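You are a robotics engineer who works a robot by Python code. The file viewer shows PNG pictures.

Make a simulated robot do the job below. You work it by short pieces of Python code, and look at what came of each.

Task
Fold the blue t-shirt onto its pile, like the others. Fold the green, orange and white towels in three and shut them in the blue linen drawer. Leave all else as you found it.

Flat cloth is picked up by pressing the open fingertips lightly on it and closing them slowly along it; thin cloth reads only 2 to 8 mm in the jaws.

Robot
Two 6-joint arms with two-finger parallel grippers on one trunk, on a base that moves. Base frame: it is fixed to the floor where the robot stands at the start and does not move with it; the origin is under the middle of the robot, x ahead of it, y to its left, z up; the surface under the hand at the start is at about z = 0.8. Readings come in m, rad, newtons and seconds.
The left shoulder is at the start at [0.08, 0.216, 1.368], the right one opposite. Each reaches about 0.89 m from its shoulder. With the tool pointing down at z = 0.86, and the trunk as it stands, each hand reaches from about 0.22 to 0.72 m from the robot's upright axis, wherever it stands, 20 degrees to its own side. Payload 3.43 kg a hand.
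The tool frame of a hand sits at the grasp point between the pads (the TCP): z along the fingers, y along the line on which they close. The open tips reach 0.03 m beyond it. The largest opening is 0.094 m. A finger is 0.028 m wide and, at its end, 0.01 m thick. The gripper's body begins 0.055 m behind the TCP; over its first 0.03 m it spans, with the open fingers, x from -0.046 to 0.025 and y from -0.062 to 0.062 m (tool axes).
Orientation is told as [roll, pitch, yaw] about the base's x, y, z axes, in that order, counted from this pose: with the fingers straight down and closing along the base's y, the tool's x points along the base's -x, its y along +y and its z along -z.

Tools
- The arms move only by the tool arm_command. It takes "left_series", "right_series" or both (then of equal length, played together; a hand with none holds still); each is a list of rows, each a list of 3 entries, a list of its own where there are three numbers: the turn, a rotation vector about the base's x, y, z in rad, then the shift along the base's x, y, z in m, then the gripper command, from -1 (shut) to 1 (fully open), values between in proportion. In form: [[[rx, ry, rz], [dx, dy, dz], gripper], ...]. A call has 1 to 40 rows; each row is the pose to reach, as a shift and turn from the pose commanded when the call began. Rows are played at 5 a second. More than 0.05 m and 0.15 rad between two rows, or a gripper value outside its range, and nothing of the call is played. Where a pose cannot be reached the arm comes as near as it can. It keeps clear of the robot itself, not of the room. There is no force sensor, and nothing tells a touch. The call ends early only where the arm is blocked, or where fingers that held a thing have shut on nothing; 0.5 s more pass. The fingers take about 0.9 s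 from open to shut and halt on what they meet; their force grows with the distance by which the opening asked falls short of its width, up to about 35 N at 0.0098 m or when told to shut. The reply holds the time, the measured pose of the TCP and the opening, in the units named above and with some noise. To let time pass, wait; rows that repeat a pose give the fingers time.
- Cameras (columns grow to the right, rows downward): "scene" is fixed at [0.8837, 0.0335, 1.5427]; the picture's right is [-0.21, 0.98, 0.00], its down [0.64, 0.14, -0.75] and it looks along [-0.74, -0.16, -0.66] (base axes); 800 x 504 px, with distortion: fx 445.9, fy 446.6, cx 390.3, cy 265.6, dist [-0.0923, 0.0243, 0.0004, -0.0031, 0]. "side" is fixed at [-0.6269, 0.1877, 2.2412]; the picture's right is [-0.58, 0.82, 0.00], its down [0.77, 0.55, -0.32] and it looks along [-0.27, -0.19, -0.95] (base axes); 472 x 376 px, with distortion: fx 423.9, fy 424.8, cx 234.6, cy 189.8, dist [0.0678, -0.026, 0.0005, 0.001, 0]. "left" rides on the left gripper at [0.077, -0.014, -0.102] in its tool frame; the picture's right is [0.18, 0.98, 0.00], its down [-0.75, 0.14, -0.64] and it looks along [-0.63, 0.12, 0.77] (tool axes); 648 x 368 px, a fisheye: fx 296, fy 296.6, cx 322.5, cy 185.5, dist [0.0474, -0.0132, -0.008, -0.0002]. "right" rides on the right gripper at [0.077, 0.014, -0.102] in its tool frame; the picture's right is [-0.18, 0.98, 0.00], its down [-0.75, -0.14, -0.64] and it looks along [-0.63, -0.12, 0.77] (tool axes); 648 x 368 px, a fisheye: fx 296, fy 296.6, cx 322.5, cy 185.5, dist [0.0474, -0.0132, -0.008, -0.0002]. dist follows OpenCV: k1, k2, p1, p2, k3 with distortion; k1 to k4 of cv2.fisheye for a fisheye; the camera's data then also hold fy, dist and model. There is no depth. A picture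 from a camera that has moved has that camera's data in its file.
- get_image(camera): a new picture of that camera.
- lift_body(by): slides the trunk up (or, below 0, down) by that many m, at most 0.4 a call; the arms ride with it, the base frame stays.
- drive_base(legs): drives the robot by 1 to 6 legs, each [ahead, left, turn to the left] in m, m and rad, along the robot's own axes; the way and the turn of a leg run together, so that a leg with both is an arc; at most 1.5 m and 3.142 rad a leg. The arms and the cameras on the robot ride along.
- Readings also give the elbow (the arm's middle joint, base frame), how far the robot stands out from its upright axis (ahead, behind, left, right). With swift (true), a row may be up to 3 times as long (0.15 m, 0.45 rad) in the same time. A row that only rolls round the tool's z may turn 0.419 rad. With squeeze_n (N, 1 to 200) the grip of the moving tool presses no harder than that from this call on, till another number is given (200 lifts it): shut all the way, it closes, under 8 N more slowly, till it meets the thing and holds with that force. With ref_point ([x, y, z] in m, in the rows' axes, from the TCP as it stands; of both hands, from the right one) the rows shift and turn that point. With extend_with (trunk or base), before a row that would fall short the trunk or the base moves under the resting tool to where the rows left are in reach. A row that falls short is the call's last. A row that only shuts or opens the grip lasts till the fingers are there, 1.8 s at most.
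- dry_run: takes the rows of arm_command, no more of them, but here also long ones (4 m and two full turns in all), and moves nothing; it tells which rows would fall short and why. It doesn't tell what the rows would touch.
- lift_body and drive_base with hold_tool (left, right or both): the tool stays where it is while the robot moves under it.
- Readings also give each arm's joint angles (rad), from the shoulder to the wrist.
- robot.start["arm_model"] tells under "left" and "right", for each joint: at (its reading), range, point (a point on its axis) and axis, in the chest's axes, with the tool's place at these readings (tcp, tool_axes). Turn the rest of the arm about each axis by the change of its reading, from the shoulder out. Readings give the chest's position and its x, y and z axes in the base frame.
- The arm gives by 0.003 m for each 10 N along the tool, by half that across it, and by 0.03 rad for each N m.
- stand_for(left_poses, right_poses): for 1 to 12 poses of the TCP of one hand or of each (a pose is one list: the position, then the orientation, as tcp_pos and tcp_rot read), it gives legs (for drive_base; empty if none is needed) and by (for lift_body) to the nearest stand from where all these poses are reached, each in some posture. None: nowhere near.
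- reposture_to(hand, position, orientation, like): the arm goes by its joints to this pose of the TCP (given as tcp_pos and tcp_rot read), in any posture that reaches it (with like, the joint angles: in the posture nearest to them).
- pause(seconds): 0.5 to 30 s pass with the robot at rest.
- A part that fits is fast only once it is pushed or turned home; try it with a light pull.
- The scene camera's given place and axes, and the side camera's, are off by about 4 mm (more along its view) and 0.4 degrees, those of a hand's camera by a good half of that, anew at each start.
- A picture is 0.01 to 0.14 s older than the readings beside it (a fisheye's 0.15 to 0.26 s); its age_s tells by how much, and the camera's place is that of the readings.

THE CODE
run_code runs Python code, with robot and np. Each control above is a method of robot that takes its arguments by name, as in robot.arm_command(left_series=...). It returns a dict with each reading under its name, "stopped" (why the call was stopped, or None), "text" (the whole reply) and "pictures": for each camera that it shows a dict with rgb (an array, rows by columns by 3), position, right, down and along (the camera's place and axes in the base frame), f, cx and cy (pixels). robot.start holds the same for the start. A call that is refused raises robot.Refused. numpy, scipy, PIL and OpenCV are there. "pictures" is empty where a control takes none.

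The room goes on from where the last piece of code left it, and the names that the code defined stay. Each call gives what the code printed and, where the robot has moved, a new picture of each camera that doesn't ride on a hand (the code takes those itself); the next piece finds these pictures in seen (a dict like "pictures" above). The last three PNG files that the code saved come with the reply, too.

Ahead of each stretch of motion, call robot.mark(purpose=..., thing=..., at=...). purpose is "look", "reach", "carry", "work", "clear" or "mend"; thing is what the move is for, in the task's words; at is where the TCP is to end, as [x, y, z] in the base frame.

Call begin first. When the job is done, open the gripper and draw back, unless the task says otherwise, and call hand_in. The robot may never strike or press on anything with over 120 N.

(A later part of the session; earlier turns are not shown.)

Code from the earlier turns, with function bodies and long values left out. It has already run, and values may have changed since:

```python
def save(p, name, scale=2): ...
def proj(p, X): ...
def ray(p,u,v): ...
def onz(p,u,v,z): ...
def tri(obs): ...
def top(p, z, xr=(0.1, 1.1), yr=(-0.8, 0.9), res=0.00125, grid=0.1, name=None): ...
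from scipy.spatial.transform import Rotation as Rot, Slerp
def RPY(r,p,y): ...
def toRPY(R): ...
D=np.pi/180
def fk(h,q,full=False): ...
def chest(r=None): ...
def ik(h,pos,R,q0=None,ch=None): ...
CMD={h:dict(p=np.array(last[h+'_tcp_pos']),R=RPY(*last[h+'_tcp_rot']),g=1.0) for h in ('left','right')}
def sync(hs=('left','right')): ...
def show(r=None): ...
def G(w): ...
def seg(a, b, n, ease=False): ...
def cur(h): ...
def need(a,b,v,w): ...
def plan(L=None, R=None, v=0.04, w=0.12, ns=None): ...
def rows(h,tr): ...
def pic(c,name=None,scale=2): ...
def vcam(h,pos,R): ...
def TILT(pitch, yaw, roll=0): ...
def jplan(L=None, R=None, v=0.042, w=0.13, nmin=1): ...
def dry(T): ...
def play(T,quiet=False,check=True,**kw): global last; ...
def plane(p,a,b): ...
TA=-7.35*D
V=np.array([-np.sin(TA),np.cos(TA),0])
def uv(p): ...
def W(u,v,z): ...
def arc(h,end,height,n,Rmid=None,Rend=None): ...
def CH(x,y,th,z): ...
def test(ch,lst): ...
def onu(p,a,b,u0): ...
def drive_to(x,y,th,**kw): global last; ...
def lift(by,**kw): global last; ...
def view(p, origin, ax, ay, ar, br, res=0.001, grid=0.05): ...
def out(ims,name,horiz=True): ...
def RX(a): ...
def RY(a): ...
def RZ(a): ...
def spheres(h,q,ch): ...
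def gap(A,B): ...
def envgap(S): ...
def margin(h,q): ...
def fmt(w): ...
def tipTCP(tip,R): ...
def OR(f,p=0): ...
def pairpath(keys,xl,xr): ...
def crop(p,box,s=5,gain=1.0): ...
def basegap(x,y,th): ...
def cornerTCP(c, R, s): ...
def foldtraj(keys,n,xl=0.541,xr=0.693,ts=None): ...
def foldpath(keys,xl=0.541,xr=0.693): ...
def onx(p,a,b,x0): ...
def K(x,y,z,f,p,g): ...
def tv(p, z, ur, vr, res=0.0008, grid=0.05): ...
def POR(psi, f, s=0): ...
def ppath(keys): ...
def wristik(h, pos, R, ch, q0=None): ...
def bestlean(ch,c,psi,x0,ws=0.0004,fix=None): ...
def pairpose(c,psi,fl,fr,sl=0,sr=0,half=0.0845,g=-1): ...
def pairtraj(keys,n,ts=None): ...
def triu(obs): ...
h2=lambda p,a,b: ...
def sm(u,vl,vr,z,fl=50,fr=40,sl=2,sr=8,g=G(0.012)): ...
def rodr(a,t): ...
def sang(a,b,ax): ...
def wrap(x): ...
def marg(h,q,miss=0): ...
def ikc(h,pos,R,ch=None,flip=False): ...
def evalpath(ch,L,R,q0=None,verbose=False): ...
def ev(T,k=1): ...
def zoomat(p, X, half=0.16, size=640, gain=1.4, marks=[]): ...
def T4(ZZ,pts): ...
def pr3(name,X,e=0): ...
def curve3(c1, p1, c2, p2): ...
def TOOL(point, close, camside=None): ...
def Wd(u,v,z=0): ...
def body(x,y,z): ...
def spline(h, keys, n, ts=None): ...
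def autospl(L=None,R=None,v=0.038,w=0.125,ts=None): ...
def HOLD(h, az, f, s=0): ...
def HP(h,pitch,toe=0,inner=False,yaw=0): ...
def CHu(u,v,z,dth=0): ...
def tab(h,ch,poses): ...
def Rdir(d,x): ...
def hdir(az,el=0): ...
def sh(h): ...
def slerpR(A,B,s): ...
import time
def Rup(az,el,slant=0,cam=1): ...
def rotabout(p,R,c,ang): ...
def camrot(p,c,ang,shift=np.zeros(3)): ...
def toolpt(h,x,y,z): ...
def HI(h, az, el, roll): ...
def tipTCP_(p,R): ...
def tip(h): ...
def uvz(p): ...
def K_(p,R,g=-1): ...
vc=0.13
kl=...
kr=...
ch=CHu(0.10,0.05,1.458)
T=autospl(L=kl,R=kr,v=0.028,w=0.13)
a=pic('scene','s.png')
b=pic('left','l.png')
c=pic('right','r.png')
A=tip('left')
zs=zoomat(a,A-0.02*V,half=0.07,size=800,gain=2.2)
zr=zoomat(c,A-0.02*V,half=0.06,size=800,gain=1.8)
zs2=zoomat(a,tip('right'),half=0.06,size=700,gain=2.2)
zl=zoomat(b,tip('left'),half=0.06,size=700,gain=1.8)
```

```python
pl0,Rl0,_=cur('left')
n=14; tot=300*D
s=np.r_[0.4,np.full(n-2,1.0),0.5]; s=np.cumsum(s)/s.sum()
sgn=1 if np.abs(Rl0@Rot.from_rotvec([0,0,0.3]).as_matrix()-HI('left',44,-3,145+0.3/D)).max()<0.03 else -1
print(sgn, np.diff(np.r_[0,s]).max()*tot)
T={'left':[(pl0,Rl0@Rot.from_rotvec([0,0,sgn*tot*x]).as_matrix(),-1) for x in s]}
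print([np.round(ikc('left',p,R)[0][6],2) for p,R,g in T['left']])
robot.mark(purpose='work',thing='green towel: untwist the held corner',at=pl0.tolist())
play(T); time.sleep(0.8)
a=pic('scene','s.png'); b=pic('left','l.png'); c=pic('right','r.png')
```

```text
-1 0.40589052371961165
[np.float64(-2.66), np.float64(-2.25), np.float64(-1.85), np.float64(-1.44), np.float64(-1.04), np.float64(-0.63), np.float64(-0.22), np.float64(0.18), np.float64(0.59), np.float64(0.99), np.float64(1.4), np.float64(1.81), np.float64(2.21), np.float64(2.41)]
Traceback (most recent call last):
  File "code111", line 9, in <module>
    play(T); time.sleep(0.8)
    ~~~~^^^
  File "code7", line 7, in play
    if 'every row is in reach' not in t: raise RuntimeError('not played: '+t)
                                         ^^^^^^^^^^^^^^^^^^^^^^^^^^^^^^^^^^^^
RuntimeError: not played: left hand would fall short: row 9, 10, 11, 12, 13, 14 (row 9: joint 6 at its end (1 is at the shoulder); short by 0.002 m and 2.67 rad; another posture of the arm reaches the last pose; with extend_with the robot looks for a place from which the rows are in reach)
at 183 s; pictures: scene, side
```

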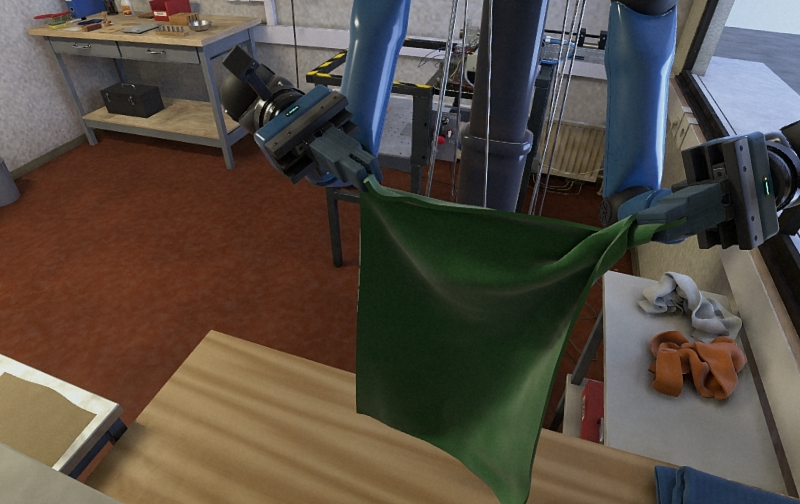

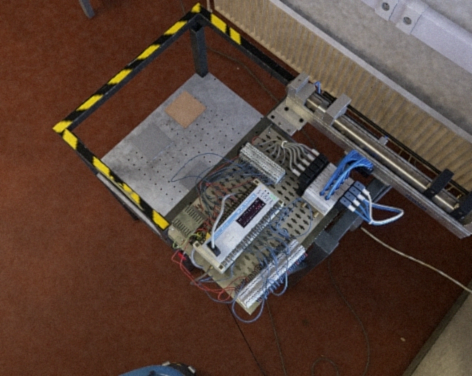

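```python
ax=sgn*Rl0[:,2]
rw=[[(ax*tot*x).tolist(),[0,0,0],-1] for x in s]
r=robot.dry_run(left_series=rw); print(r['text'][:200])
assert 'every row is in reach' in r['text']
print(CMD['left'].keys() if isinstance(CMD['left'],dict) else type(CMD['left']))
robot.mark(purpose='work',thing='green towel: untwist the held corner',at=pl0.tolist())
r=robot.arm_command(left_series=rw); last=r
CMD['left'].update(R=T['left'][-1][1].copy())
show(); time.sleep(0.8)
a=pic('scene','s.png'); b=pic('left','l.png'); c=pic('right','r.png')
```

```text
every row is in reach
dict_keys(['p', 'R', 'g'])
t 186.8 stopped None base [-0.0711, 0.0594, -0.126] chest z 1.4579
  left [0.5425, 0.2055, 1.3407] [-56.9  84.1  71.8] w 0.0027 q [0.391, 0.36, 0.0, 2.089, 1.206, -1.353, 2.416] err [ 3.3 -0.  -0.9]
  right [0.5112, -0.0841, 1.3396] [-82.4  67.6 149.4] w 0.0031 q [0.07, 0.405, 0.0, 2.002, 1.189, -1.311, 2.855] err [ 2.7 -0.4 -2. ]
at 190 s; pictures: scene, side, s.png, l.png, r.png
```

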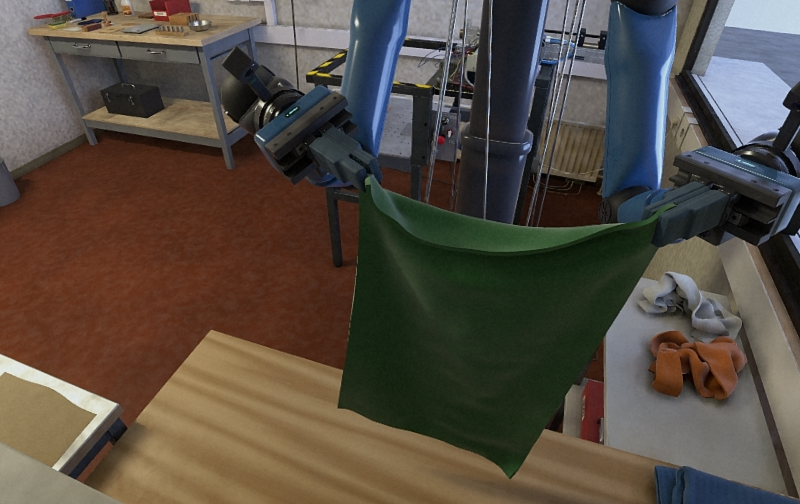

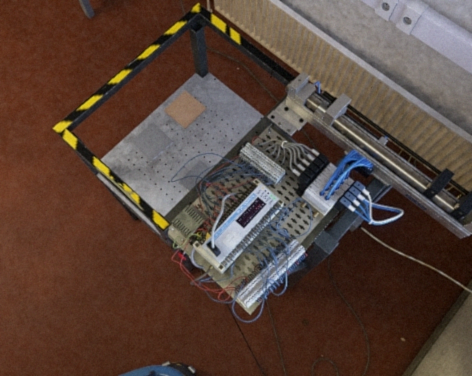

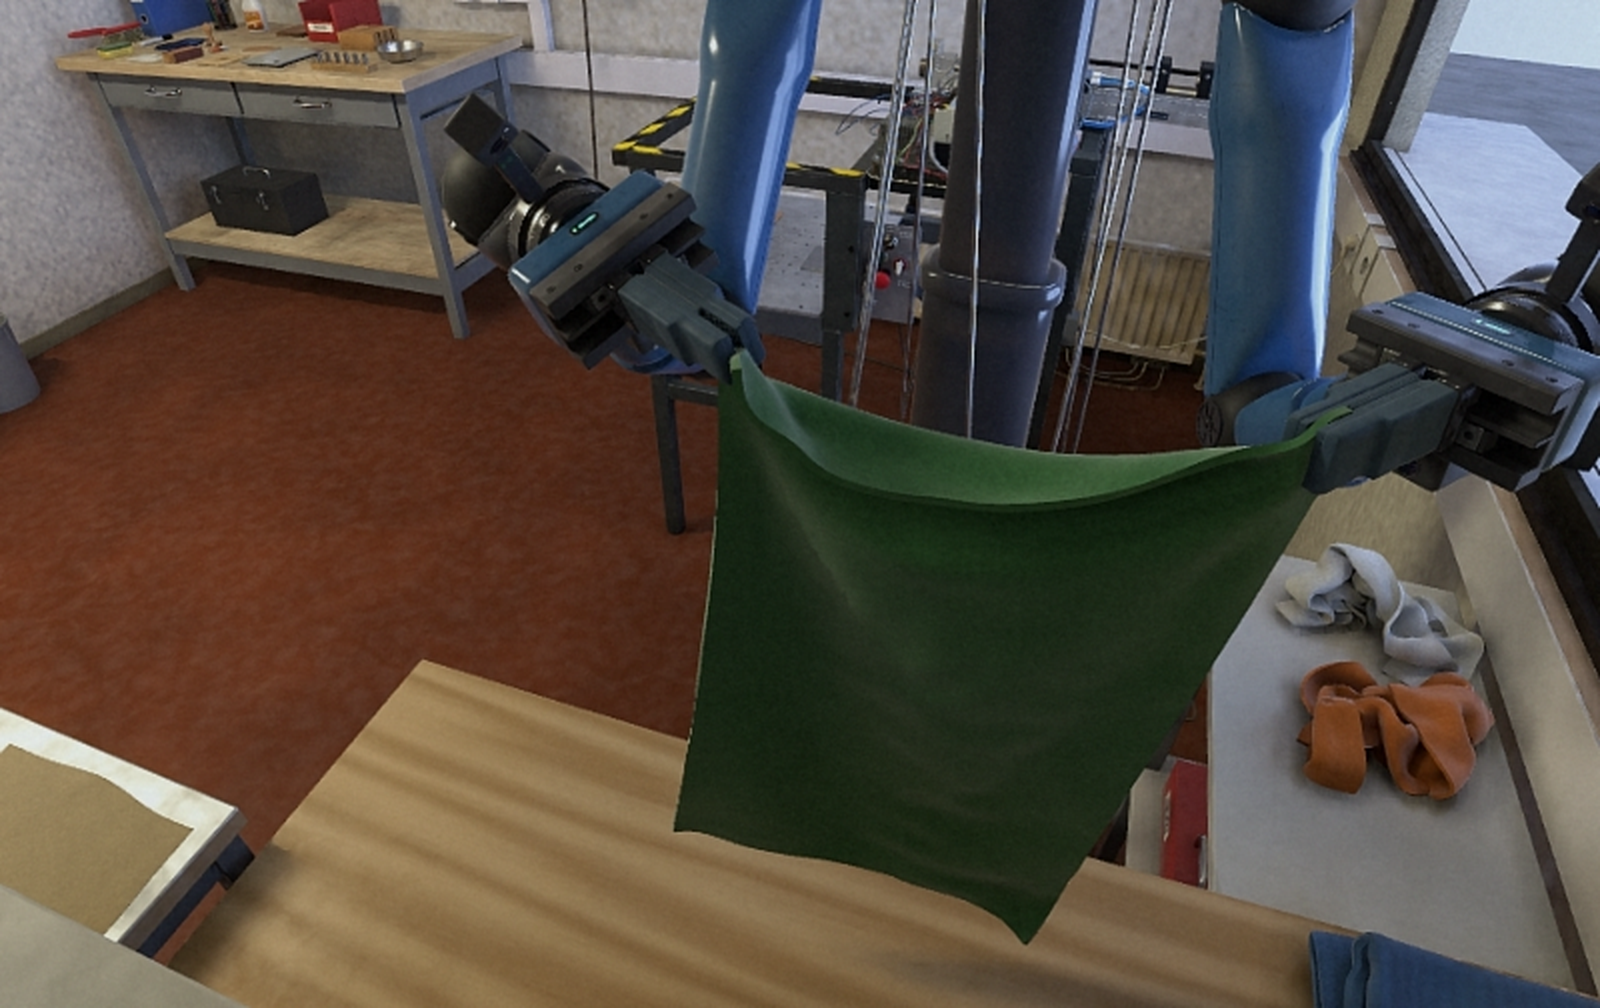

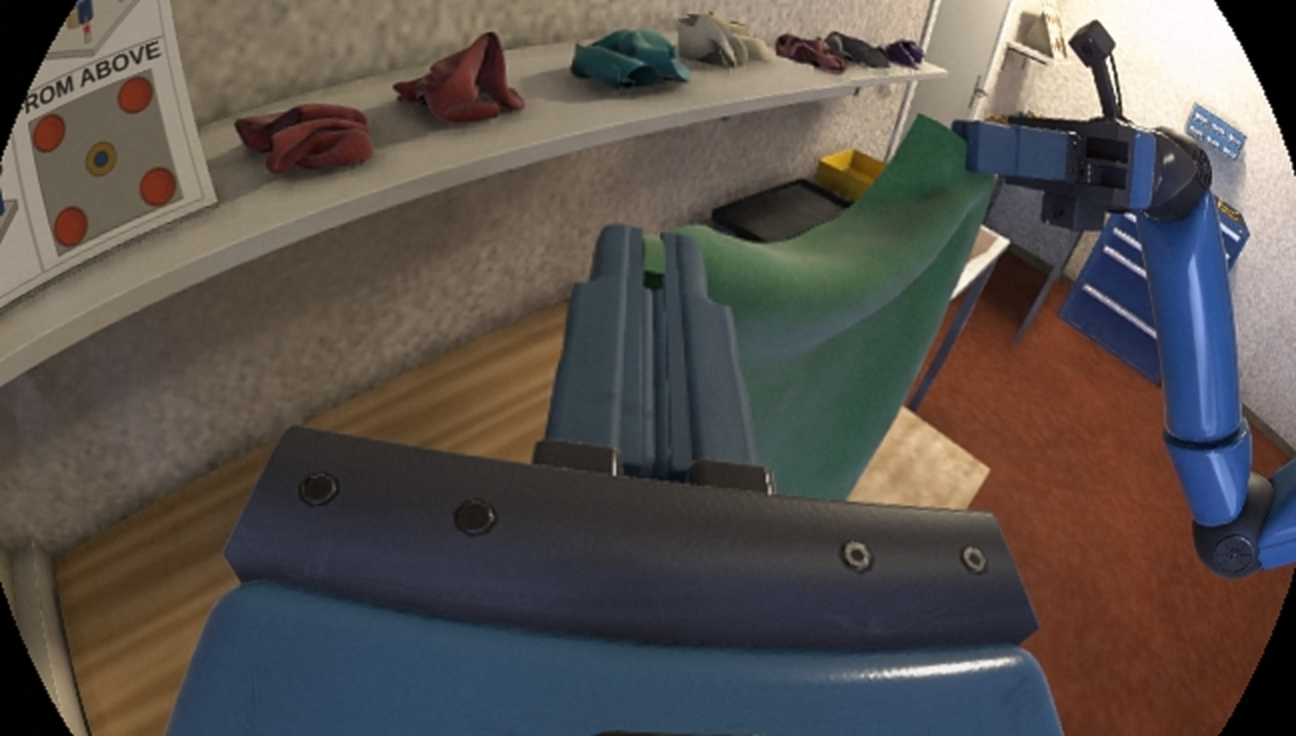

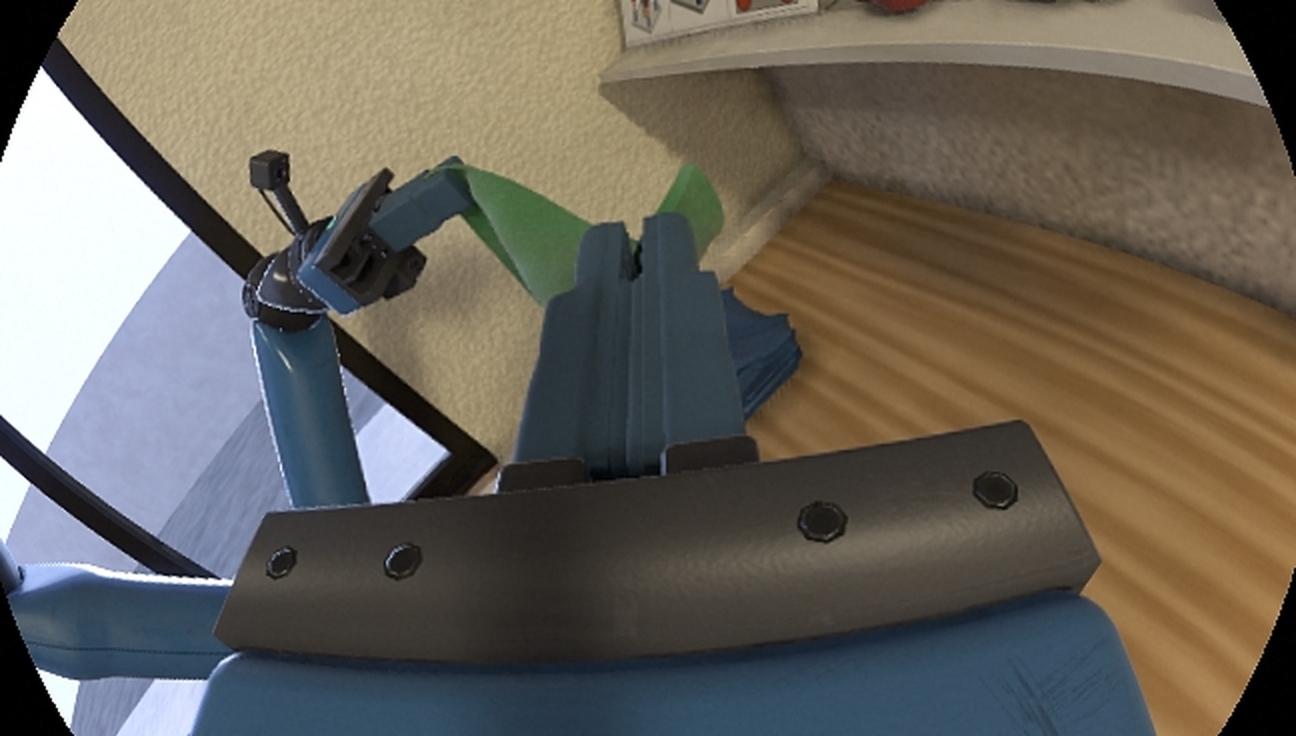

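```python
S27,L27,R27=a,b,c
print(uvz(tip('left')),uvz(tip('right')))
for px in [(675,830),(1027,944),(760,843),(850,866),(930,890)]:
    print(px,[uvz(onu(a,px[0]/2,px[1]/2,u0)).tolist() for u0 in (0.49,0.51,0.53,0.55)])
top_=[(738,358),(752,412),(785,440),(815,470),(860,490),(930,500),(1010,504),(1100,498),(1180,482),(1250,460),(1300,436),(1330,415),(1350,408)]
for u0 in (0.53,0.55):
    P_=np.array([onu(a,x/2,y/2,u0) for x,y in top_]); print(u0,np.linalg.norm(np.diff(P_,axis=0),axis=1).sum(),[uvz(p).tolist() for p in P_[[0,3,6,9,12]]])
print(triu([(a,738/2,352/2),(b,921/2,114/2),(c,690/2,163/2)]))
print(triu([(a,815/2,470/2),(b,822/2,226/2)]),triu([(a,1010/2,504/2),(b,760/2,243/2)]))
```

```text
[0.53  0.252 1.34 ] [0.53  0.008 1.34 ]
(675, 830) [[0.49, -0.091, 0.792], [0.51, -0.079, 0.832], [0.53, -0.066, 0.871], [0.55, -0.054, 0.91]]
(1027, 944) [[0.49, 0.238, 0.786], [0.51, 0.233, 0.826], [0.53, 0.228, 0.865], [0.55, 0.224, 0.905]]
(760, 843) [[0.49, -0.006, 0.818], [0.51, 0.002, 0.856], [0.53, 0.01, 0.894], [0.55, 0.018, 0.932]]
(850, 866) [[0.49, 0.077, 0.827], [0.51, 0.08, 0.865], [0.53, 0.084, 0.902], [0.55, 0.088, 0.94]]
(930, 890) [[0.49, 0.147, 0.828], [0.51, 0.147, 0.865], [0.53, 0.147, 0.903], [0.55, 0.147, 0.94]]
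0.53 0.3210141659938441 [[0.53, 0.006, 1.33], [0.53, 0.045, 1.273], [0.53, 0.142, 1.278], [0.53, 0.236, 1.327], [0.53, 0.264, 1.36]]
0.55 0.302249809802467 [[0.55, 0.014, 1.342], [0.55, 0.051, 1.289], [0.55, 0.142, 1.293], [0.55, 0.23, 1.34], [0.55, 0.257, 1.37]]
(array([0.5605, 0.0169, 1.3481]), array([-1.3,  3.3,  0.2, -2.4, -4. ,  2.8]))
(array([0.5691, 0.0631, 1.2893]), array([ 6.4, 14.7, 10.5, -7.6])) (array([0.5637, 0.1451, 1.2998]), array([ 2.4,  4.3,  4.2, -2.4]))
at 190 s; pictures: none, as the robot has not moved
```

```python
def two(u,z,ang,lo,ro,hw=0.136,dv=0.0,ds=0.014,g=(-1,-1)):
    # ang: direction in which the cloth leaves the hands, deg from straight down (+ forward); the right hand sits ds further along the cloth
    dd=Wd(np.sin(ang*D),0,-np.cos(ang*D))
    return K_(W(u,vc+hw+dv,z),HI('left',*lo),g[0]),K_(W(u,vc-hw+dv,z)+ds*dd,HI('right',*ro),g[1])
ks=[two(0.44,1.335,0,(48,-3,84),(66,-3,100),hw=0.132),two(0.35,1.29,0,(50,-6,82),(70,-6,90),hw=0.135),two(0.328,1.225,0,(50,-9,80),(70,-10,84)),two(0.328,1.16,0,(50,-12,80),(68,-14,82))]
T=autospl(L=[k[0] for k in ks],R=[k[1] for k in ks],v=0.028); print(ev(T)); evalpath(chest(),T['left'][::2],T['right'][::2],verbose=True)
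robot.mark(purpose='work',thing='green towel: lay it on the table',at=ks[-1][1][0].tolist())
play(T); time.sleep(0.5)
a=pic('scene','s.png'); b=pic('left','l.png'); c=pic('right','r.png')
```

```text
12 rows err 0.000 marg 0.12 gap 0.247 env 0.275 cart
left [0.513 0.213 1.341] [ 0.44  0.31  0.    2.16  1.26 -1.4   2.42] 0.000 0.292 cart | right [ 0.482 -0.084  1.338] [ 0.09  0.35  0.    2.08  1.23 -1.36  2.8 ] 0.000 0.318 shelf | gap 0.247
left [0.462 0.226 1.338] [ 0.53  0.23  0.    2.28  1.36 -1.49  2.42] 0.000 0.282 cart | right [ 0.43  -0.084  1.325] [ 0.14  0.25  0.    2.2   1.31 -1.43  2.67] 0.000 0.362 shelf | gap 0.259
left [0.409 0.236 1.324] [ 0.63  0.13  0.    2.39  1.45 -1.58  2.4 ] 0.000 0.275 cart | right [ 0.377 -0.081  1.308] [ 0.18  0.12  0.    2.32  1.37 -1.5   2.56] 0.000 0.385 table | gap 0.266
left [0.366 0.243 1.295] [ 0.73 -0.    0.    2.45  1.52 -1.66  2.3 ] 0.000 0.277 cart | right [ 0.334 -0.076  1.281] [ 0.21 -0.01  0.    2.39  1.4  -1.55  2.4 ] 0.000 0.415 table | gap 0.268
left [0.345 0.246 1.247] [ 0.78 -0.13  0.    2.42  1.51 -1.72  2.12] 0.000 0.288 cart | right [ 0.313 -0.075  1.233] [ 0.23 -0.13  0.    2.38  1.38 -1.58  2.18] 0.000 0.407 table | gap 0.270
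left [0.343 0.247 1.193] [ 0.78 -0.21  0.    2.33  1.45 -1.73  1.93] 0.000 0.300 cart | right [ 0.31  -0.074  1.18 ] [ 0.22 -0.21  0.    2.31  1.31 -1.55  1.99] 0.000 0.362 table | gap 0.269
t 192.9 stopped None base [-0.0711, 0.0594, -0.126] chest z 1.4579
  left [0.3456, 0.2439, 1.1655] [-39.1  75.   82.2] w 0.0027 q [0.761, -0.23, 0.0, 2.269, 1.419, -1.721, 1.854] err [ 2.1 -2.7 -0.7]
  right [0.3121, -0.0706, 1.1519] [ 30.   74.4 -88.1] w 0.0027 q [0.199, -0.243, 0.0, 2.257, 1.281, -1.515, 1.902] err [ 1.8  2.7 -1.4]
at 195 s; pictures: scene, side, s.png, l.png, r.png
```

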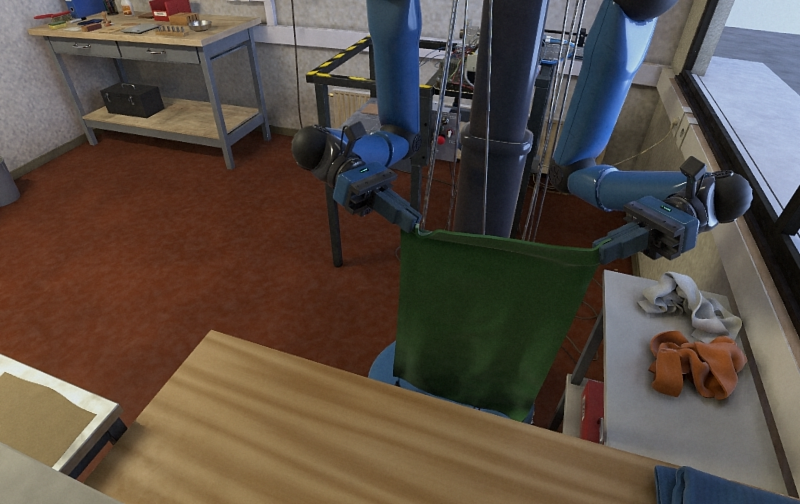

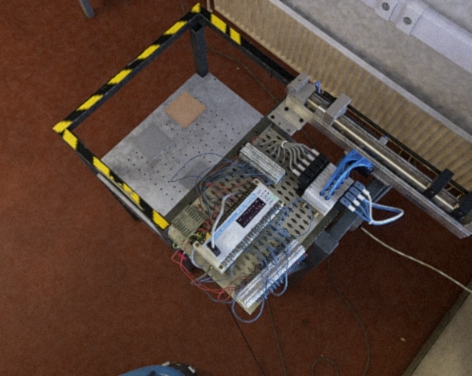

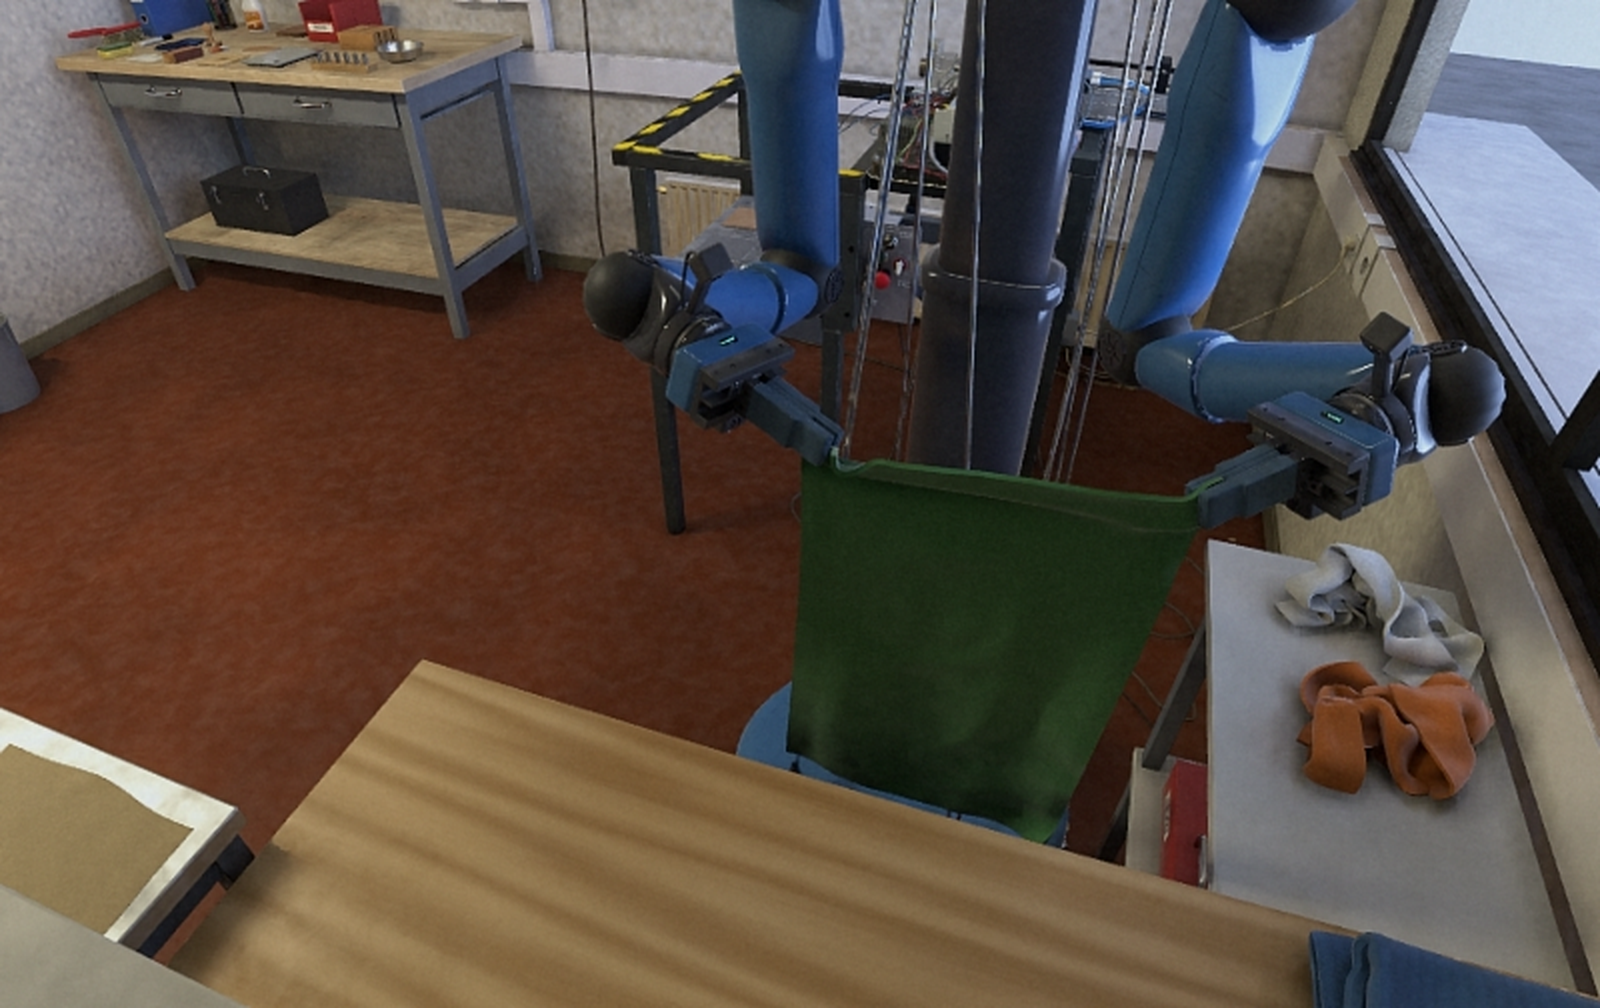

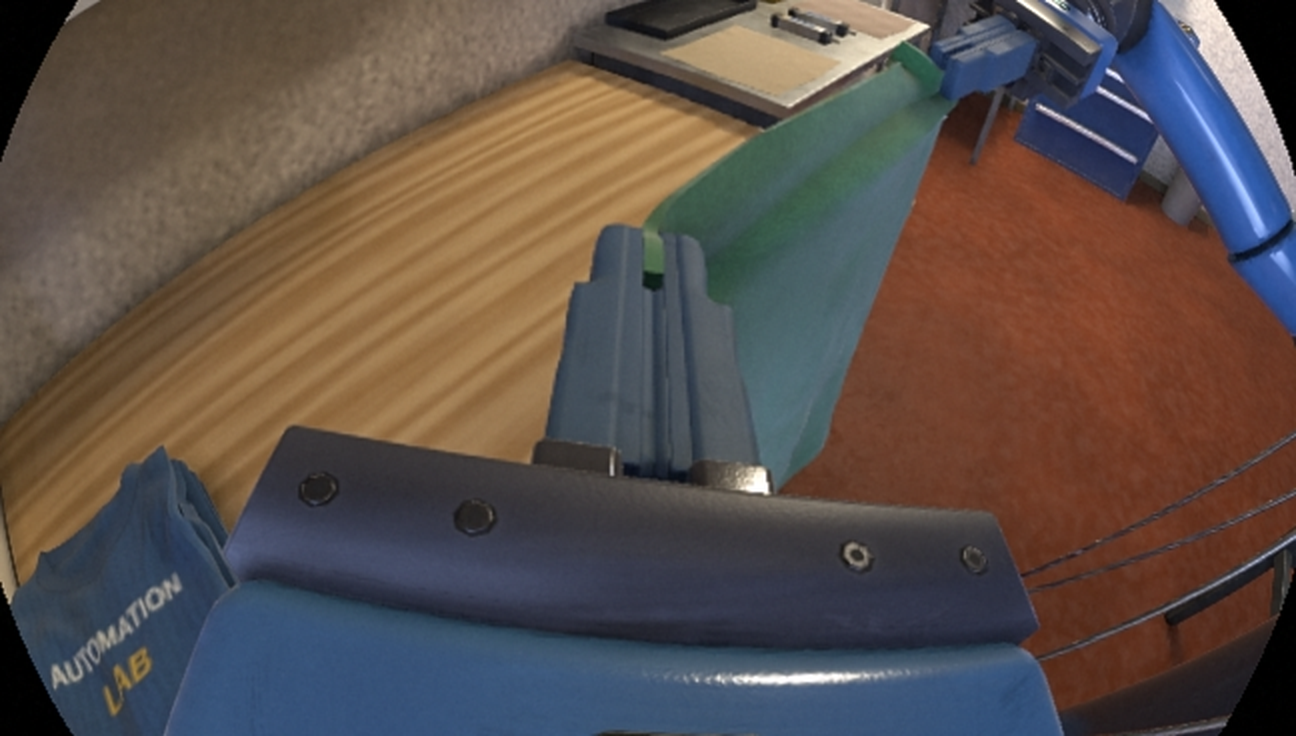

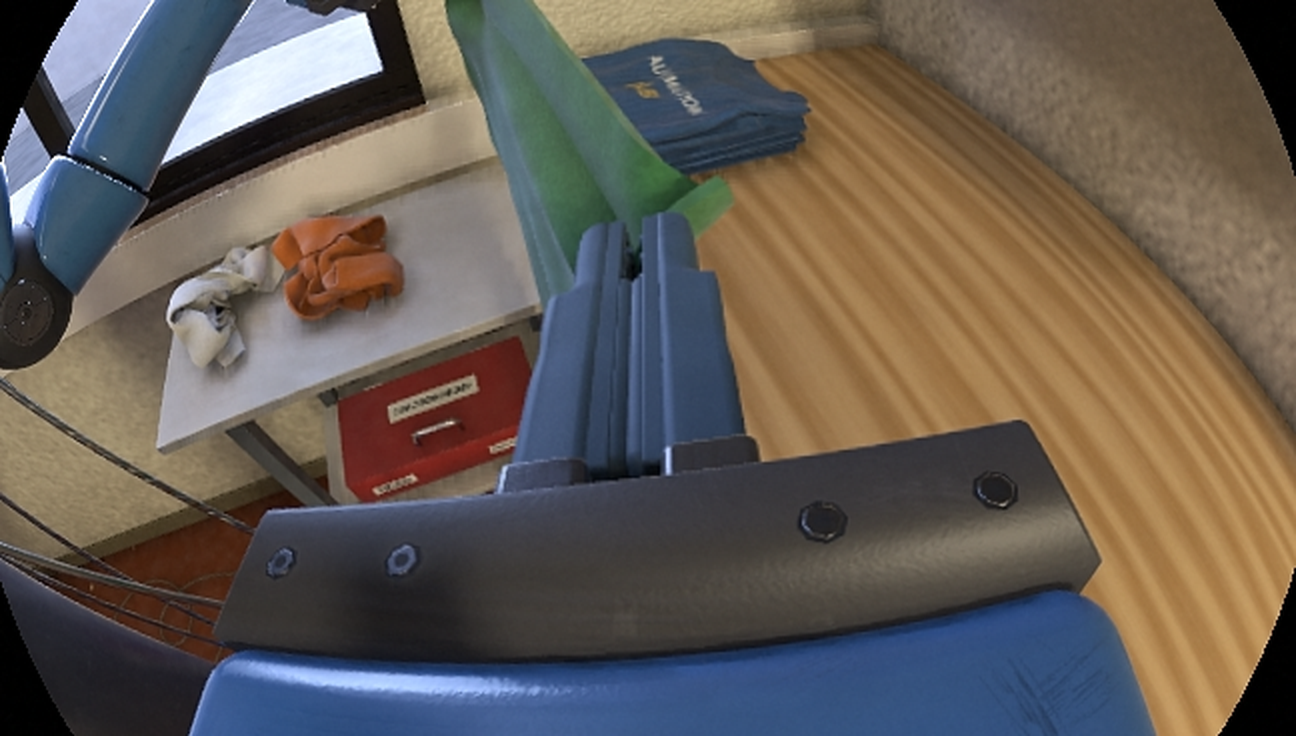

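```python
print(triu([(a,787/2,750/2),(b,826/2,443/2)]))
for px in [(787,750),(1040,845),(900,787),(802,465),(1200,530)]:
    print(px,[uvz(onu(a,px[0]/2,px[1]/2,u0)).tolist() for u0 in (0.31,0.328,0.345)])
S28,L28,R28=a,b,c
k=two(0.328,1.16,0,(50,-12,80),(68,-14,82),hw=0.129)
robot.mark(purpose='work',thing='green towel: lay it on the table',at=W(0.55,vc-0.129,1.15).tolist())
play({'left':[k[0]],'right':[k[1]]})
p=W(0.14,0.05,0); print(basegap(p[0],p[1],TA))
drive_to(p[0],p[1],TA)
a=pic('scene','s.png'); b=pic('left','l.png'); c=pic('right','r.png')
print(uvz(tip('left')),uvz(tip('right')))
```

```text
(array([ 0.3133, -0.0421,  0.7086]), array([-0.4, -0.7, -0.7,  0.4]))
(787, 750) [[0.31, -0.042, 0.702], [0.328, -0.036, 0.728], [0.345, -0.03, 0.754]]
(1040, 845) [[0.31, 0.251, 0.658], [0.328, 0.248, 0.686], [0.345, 0.244, 0.713]]
(900, 787) [[0.31, 0.09, 0.693], [0.328, 0.091, 0.72], [0.345, 0.093, 0.746]]
(802, 465) [[0.31, -0.031, 1.103], [0.328, -0.026, 1.117], [0.345, -0.02, 1.13]]
(1200, 530) [[0.31, 0.279, 1.121], [0.328, 0.275, 1.134], [0.345, 0.271, 1.147]]
t 195.5 stopped None base [-0.0711, 0.0594, -0.126] chest z 1.4579
  left [0.3454, 0.2396, 1.1662] [-39.3  74.7  82.4] w 0.0027 q [0.747, -0.241, 0.0, 2.283, 1.407, -1.705, 1.854] err [ 2.8 -0.  -0. ]
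  right [0.313, -0.0657, 1.1519] [ 29.4  74.1 -88.9] w 0.0027 q [0.178, -0.246, 0.0, 2.262, 1.265, -1.497, 1.913] err [ 1.8  0.6 -1.4]
{'leg': 0.165, 'cart': 0.064, 'cable': 0.11}
t 198.4 stopped None base [0.1402, 0.0365, -0.132] chest z 1.4579
  left [0.5611, 0.2094, 1.1651] [-38.9  74.7  82.6] w 0.0027 q [0.745, -0.241, 0.0, 2.281, 1.405, -1.702, 1.854] err [0. 0. 0.]
  right [0.5282, -0.0955, 1.1513] [ 28.9  74.  -89.7] w 0.0027 q [0.176, -0.244, 0.0, 2.262, 1.262, -1.497, 1.916] err [0. 0. 0.]
[0.548 0.257 1.159] [ 0.547 -0.     1.144]
at 199 s; pictures: scene, side, s.png, l.png, r.png
```

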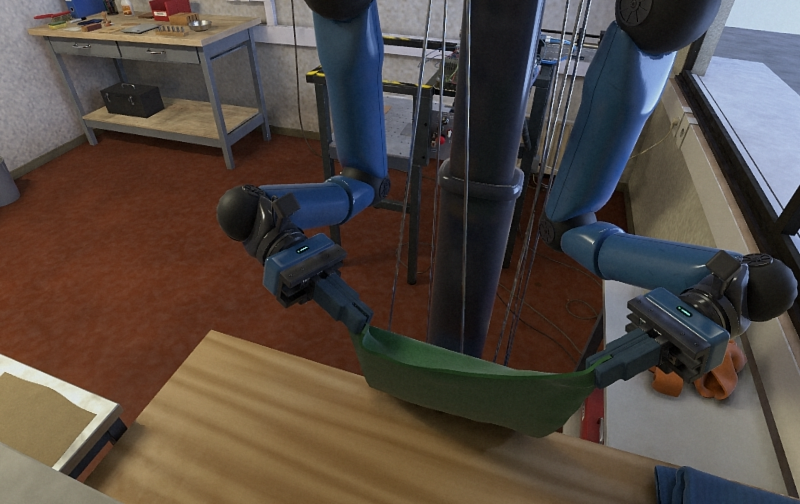

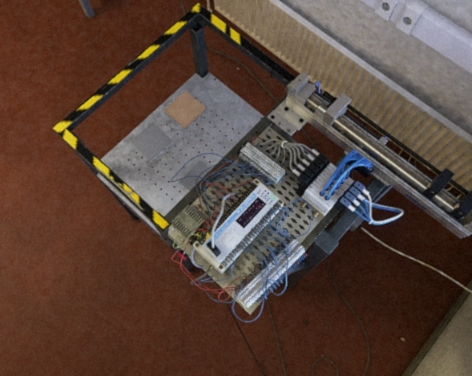

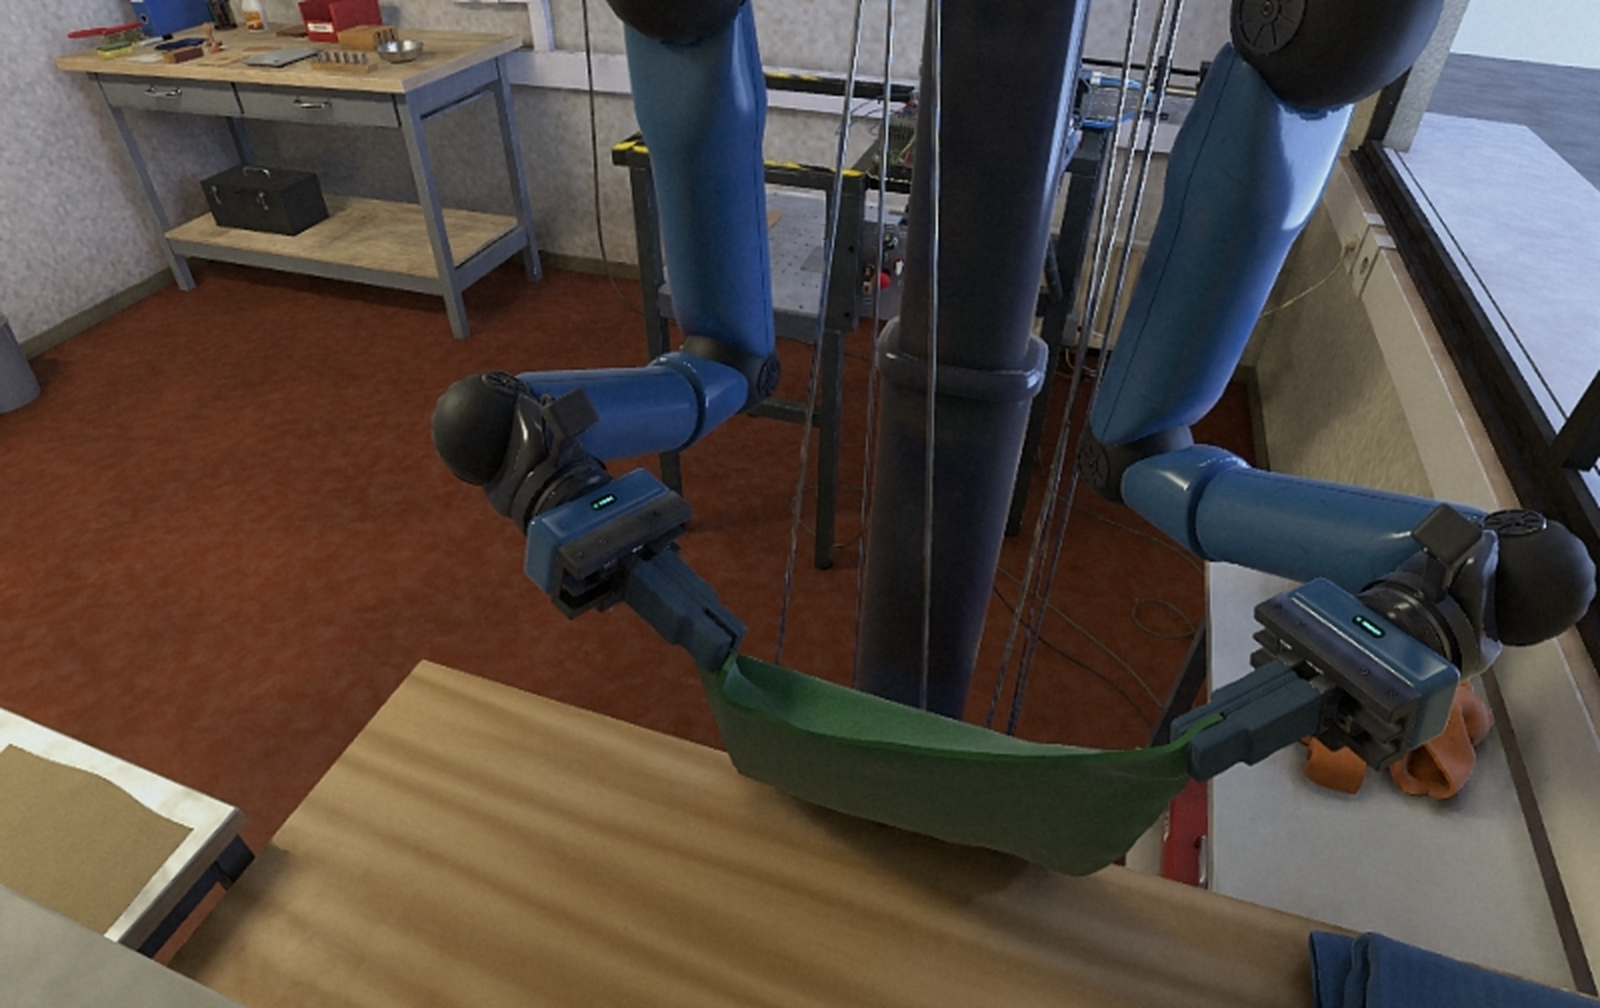

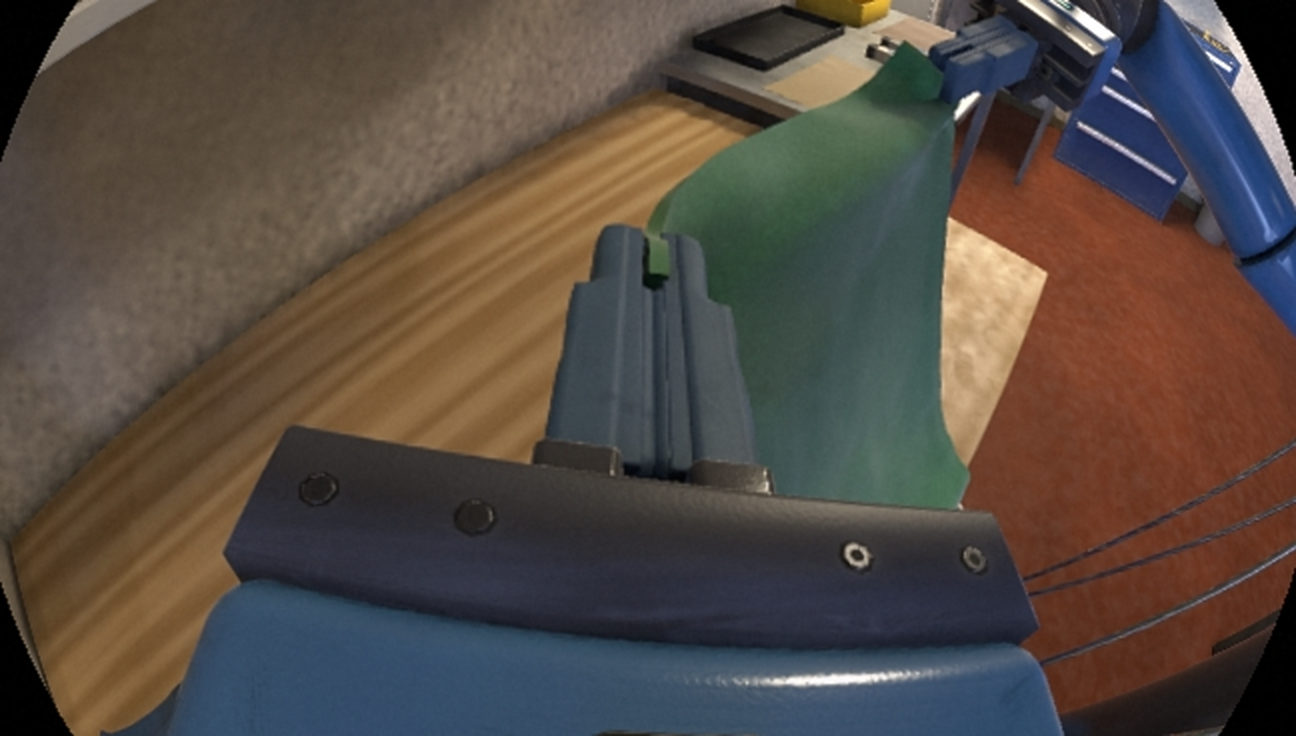

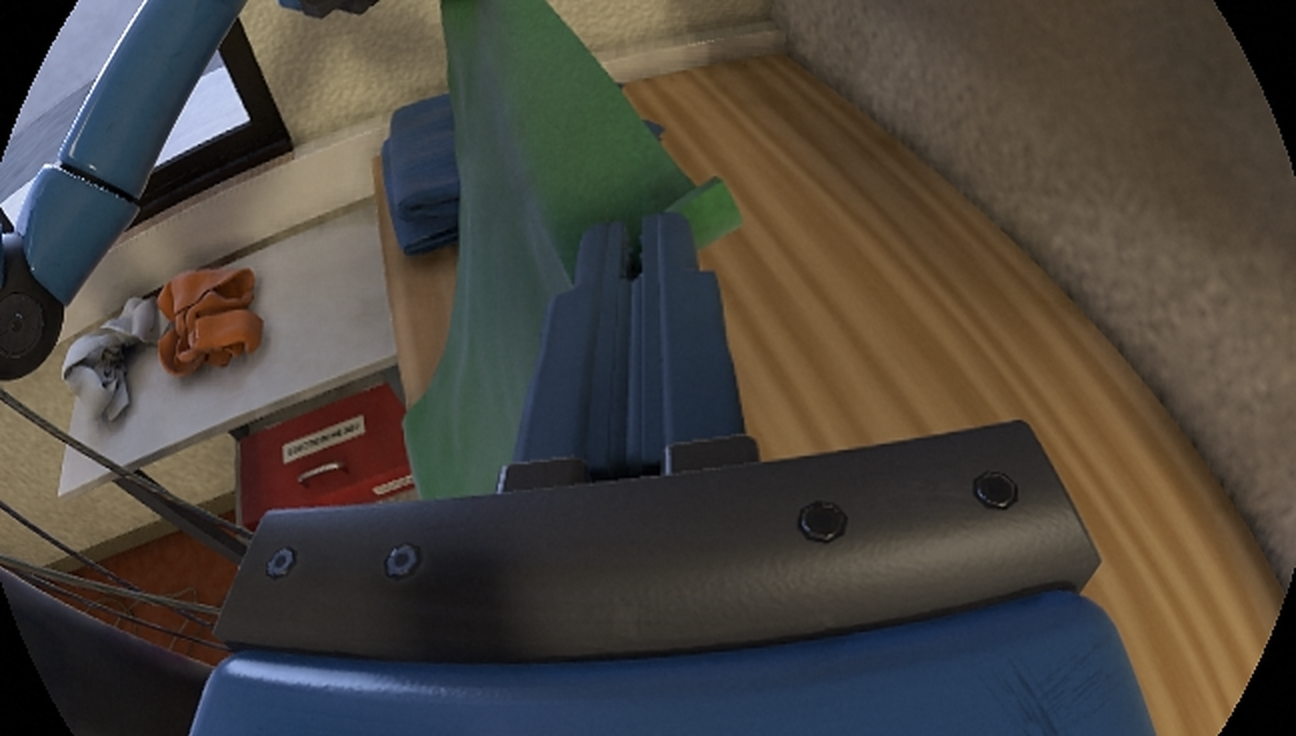

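```python
ks=[two(0.645,1.09,-25,(52,-20,80),(65,-20,82),hw=0.130,ds=0.02),two(0.742,1.0,-20,(55,-28,78),(62,-28,80),hw=0.130,ds=0.022)]
T=autospl(L=[k[0] for k in ks],R=[k[1] for k in ks],v=0.026); print(ev(T))
robot.mark(purpose='work',thing='green towel: lay it on the table',at=ks[-1][1][0].tolist())
play(T); time.sleep(0.3)
a=pic('scene','s.png'); b=pic('left','l.png'); c=pic('right','r.png')
```

```text
10 rows err 0.000 marg 0.34 gap 0.255 env 0.131 shelf
t 201.2 stopped None base [0.1402, 0.0366, -0.132] chest z 1.4579
  left [0.756, 0.1843, 1.014] [-21.   60.   93.5] w 0.0027 q [0.387, 0.229, 0.0, 1.449, 1.059, -1.424, 1.566] err [-0.9 -2.1 -0.1]
  right [0.7132, -0.1139, 0.9939] [  17.8   60.8 -104.7] w 0.0027 q [0.033, 0.19, 0.0, 1.435, 1.028, -1.21, 1.667] err [0.1 1.7 0.5]
at 202 s; pictures: scene, side, s.png, l.png, r.png
```

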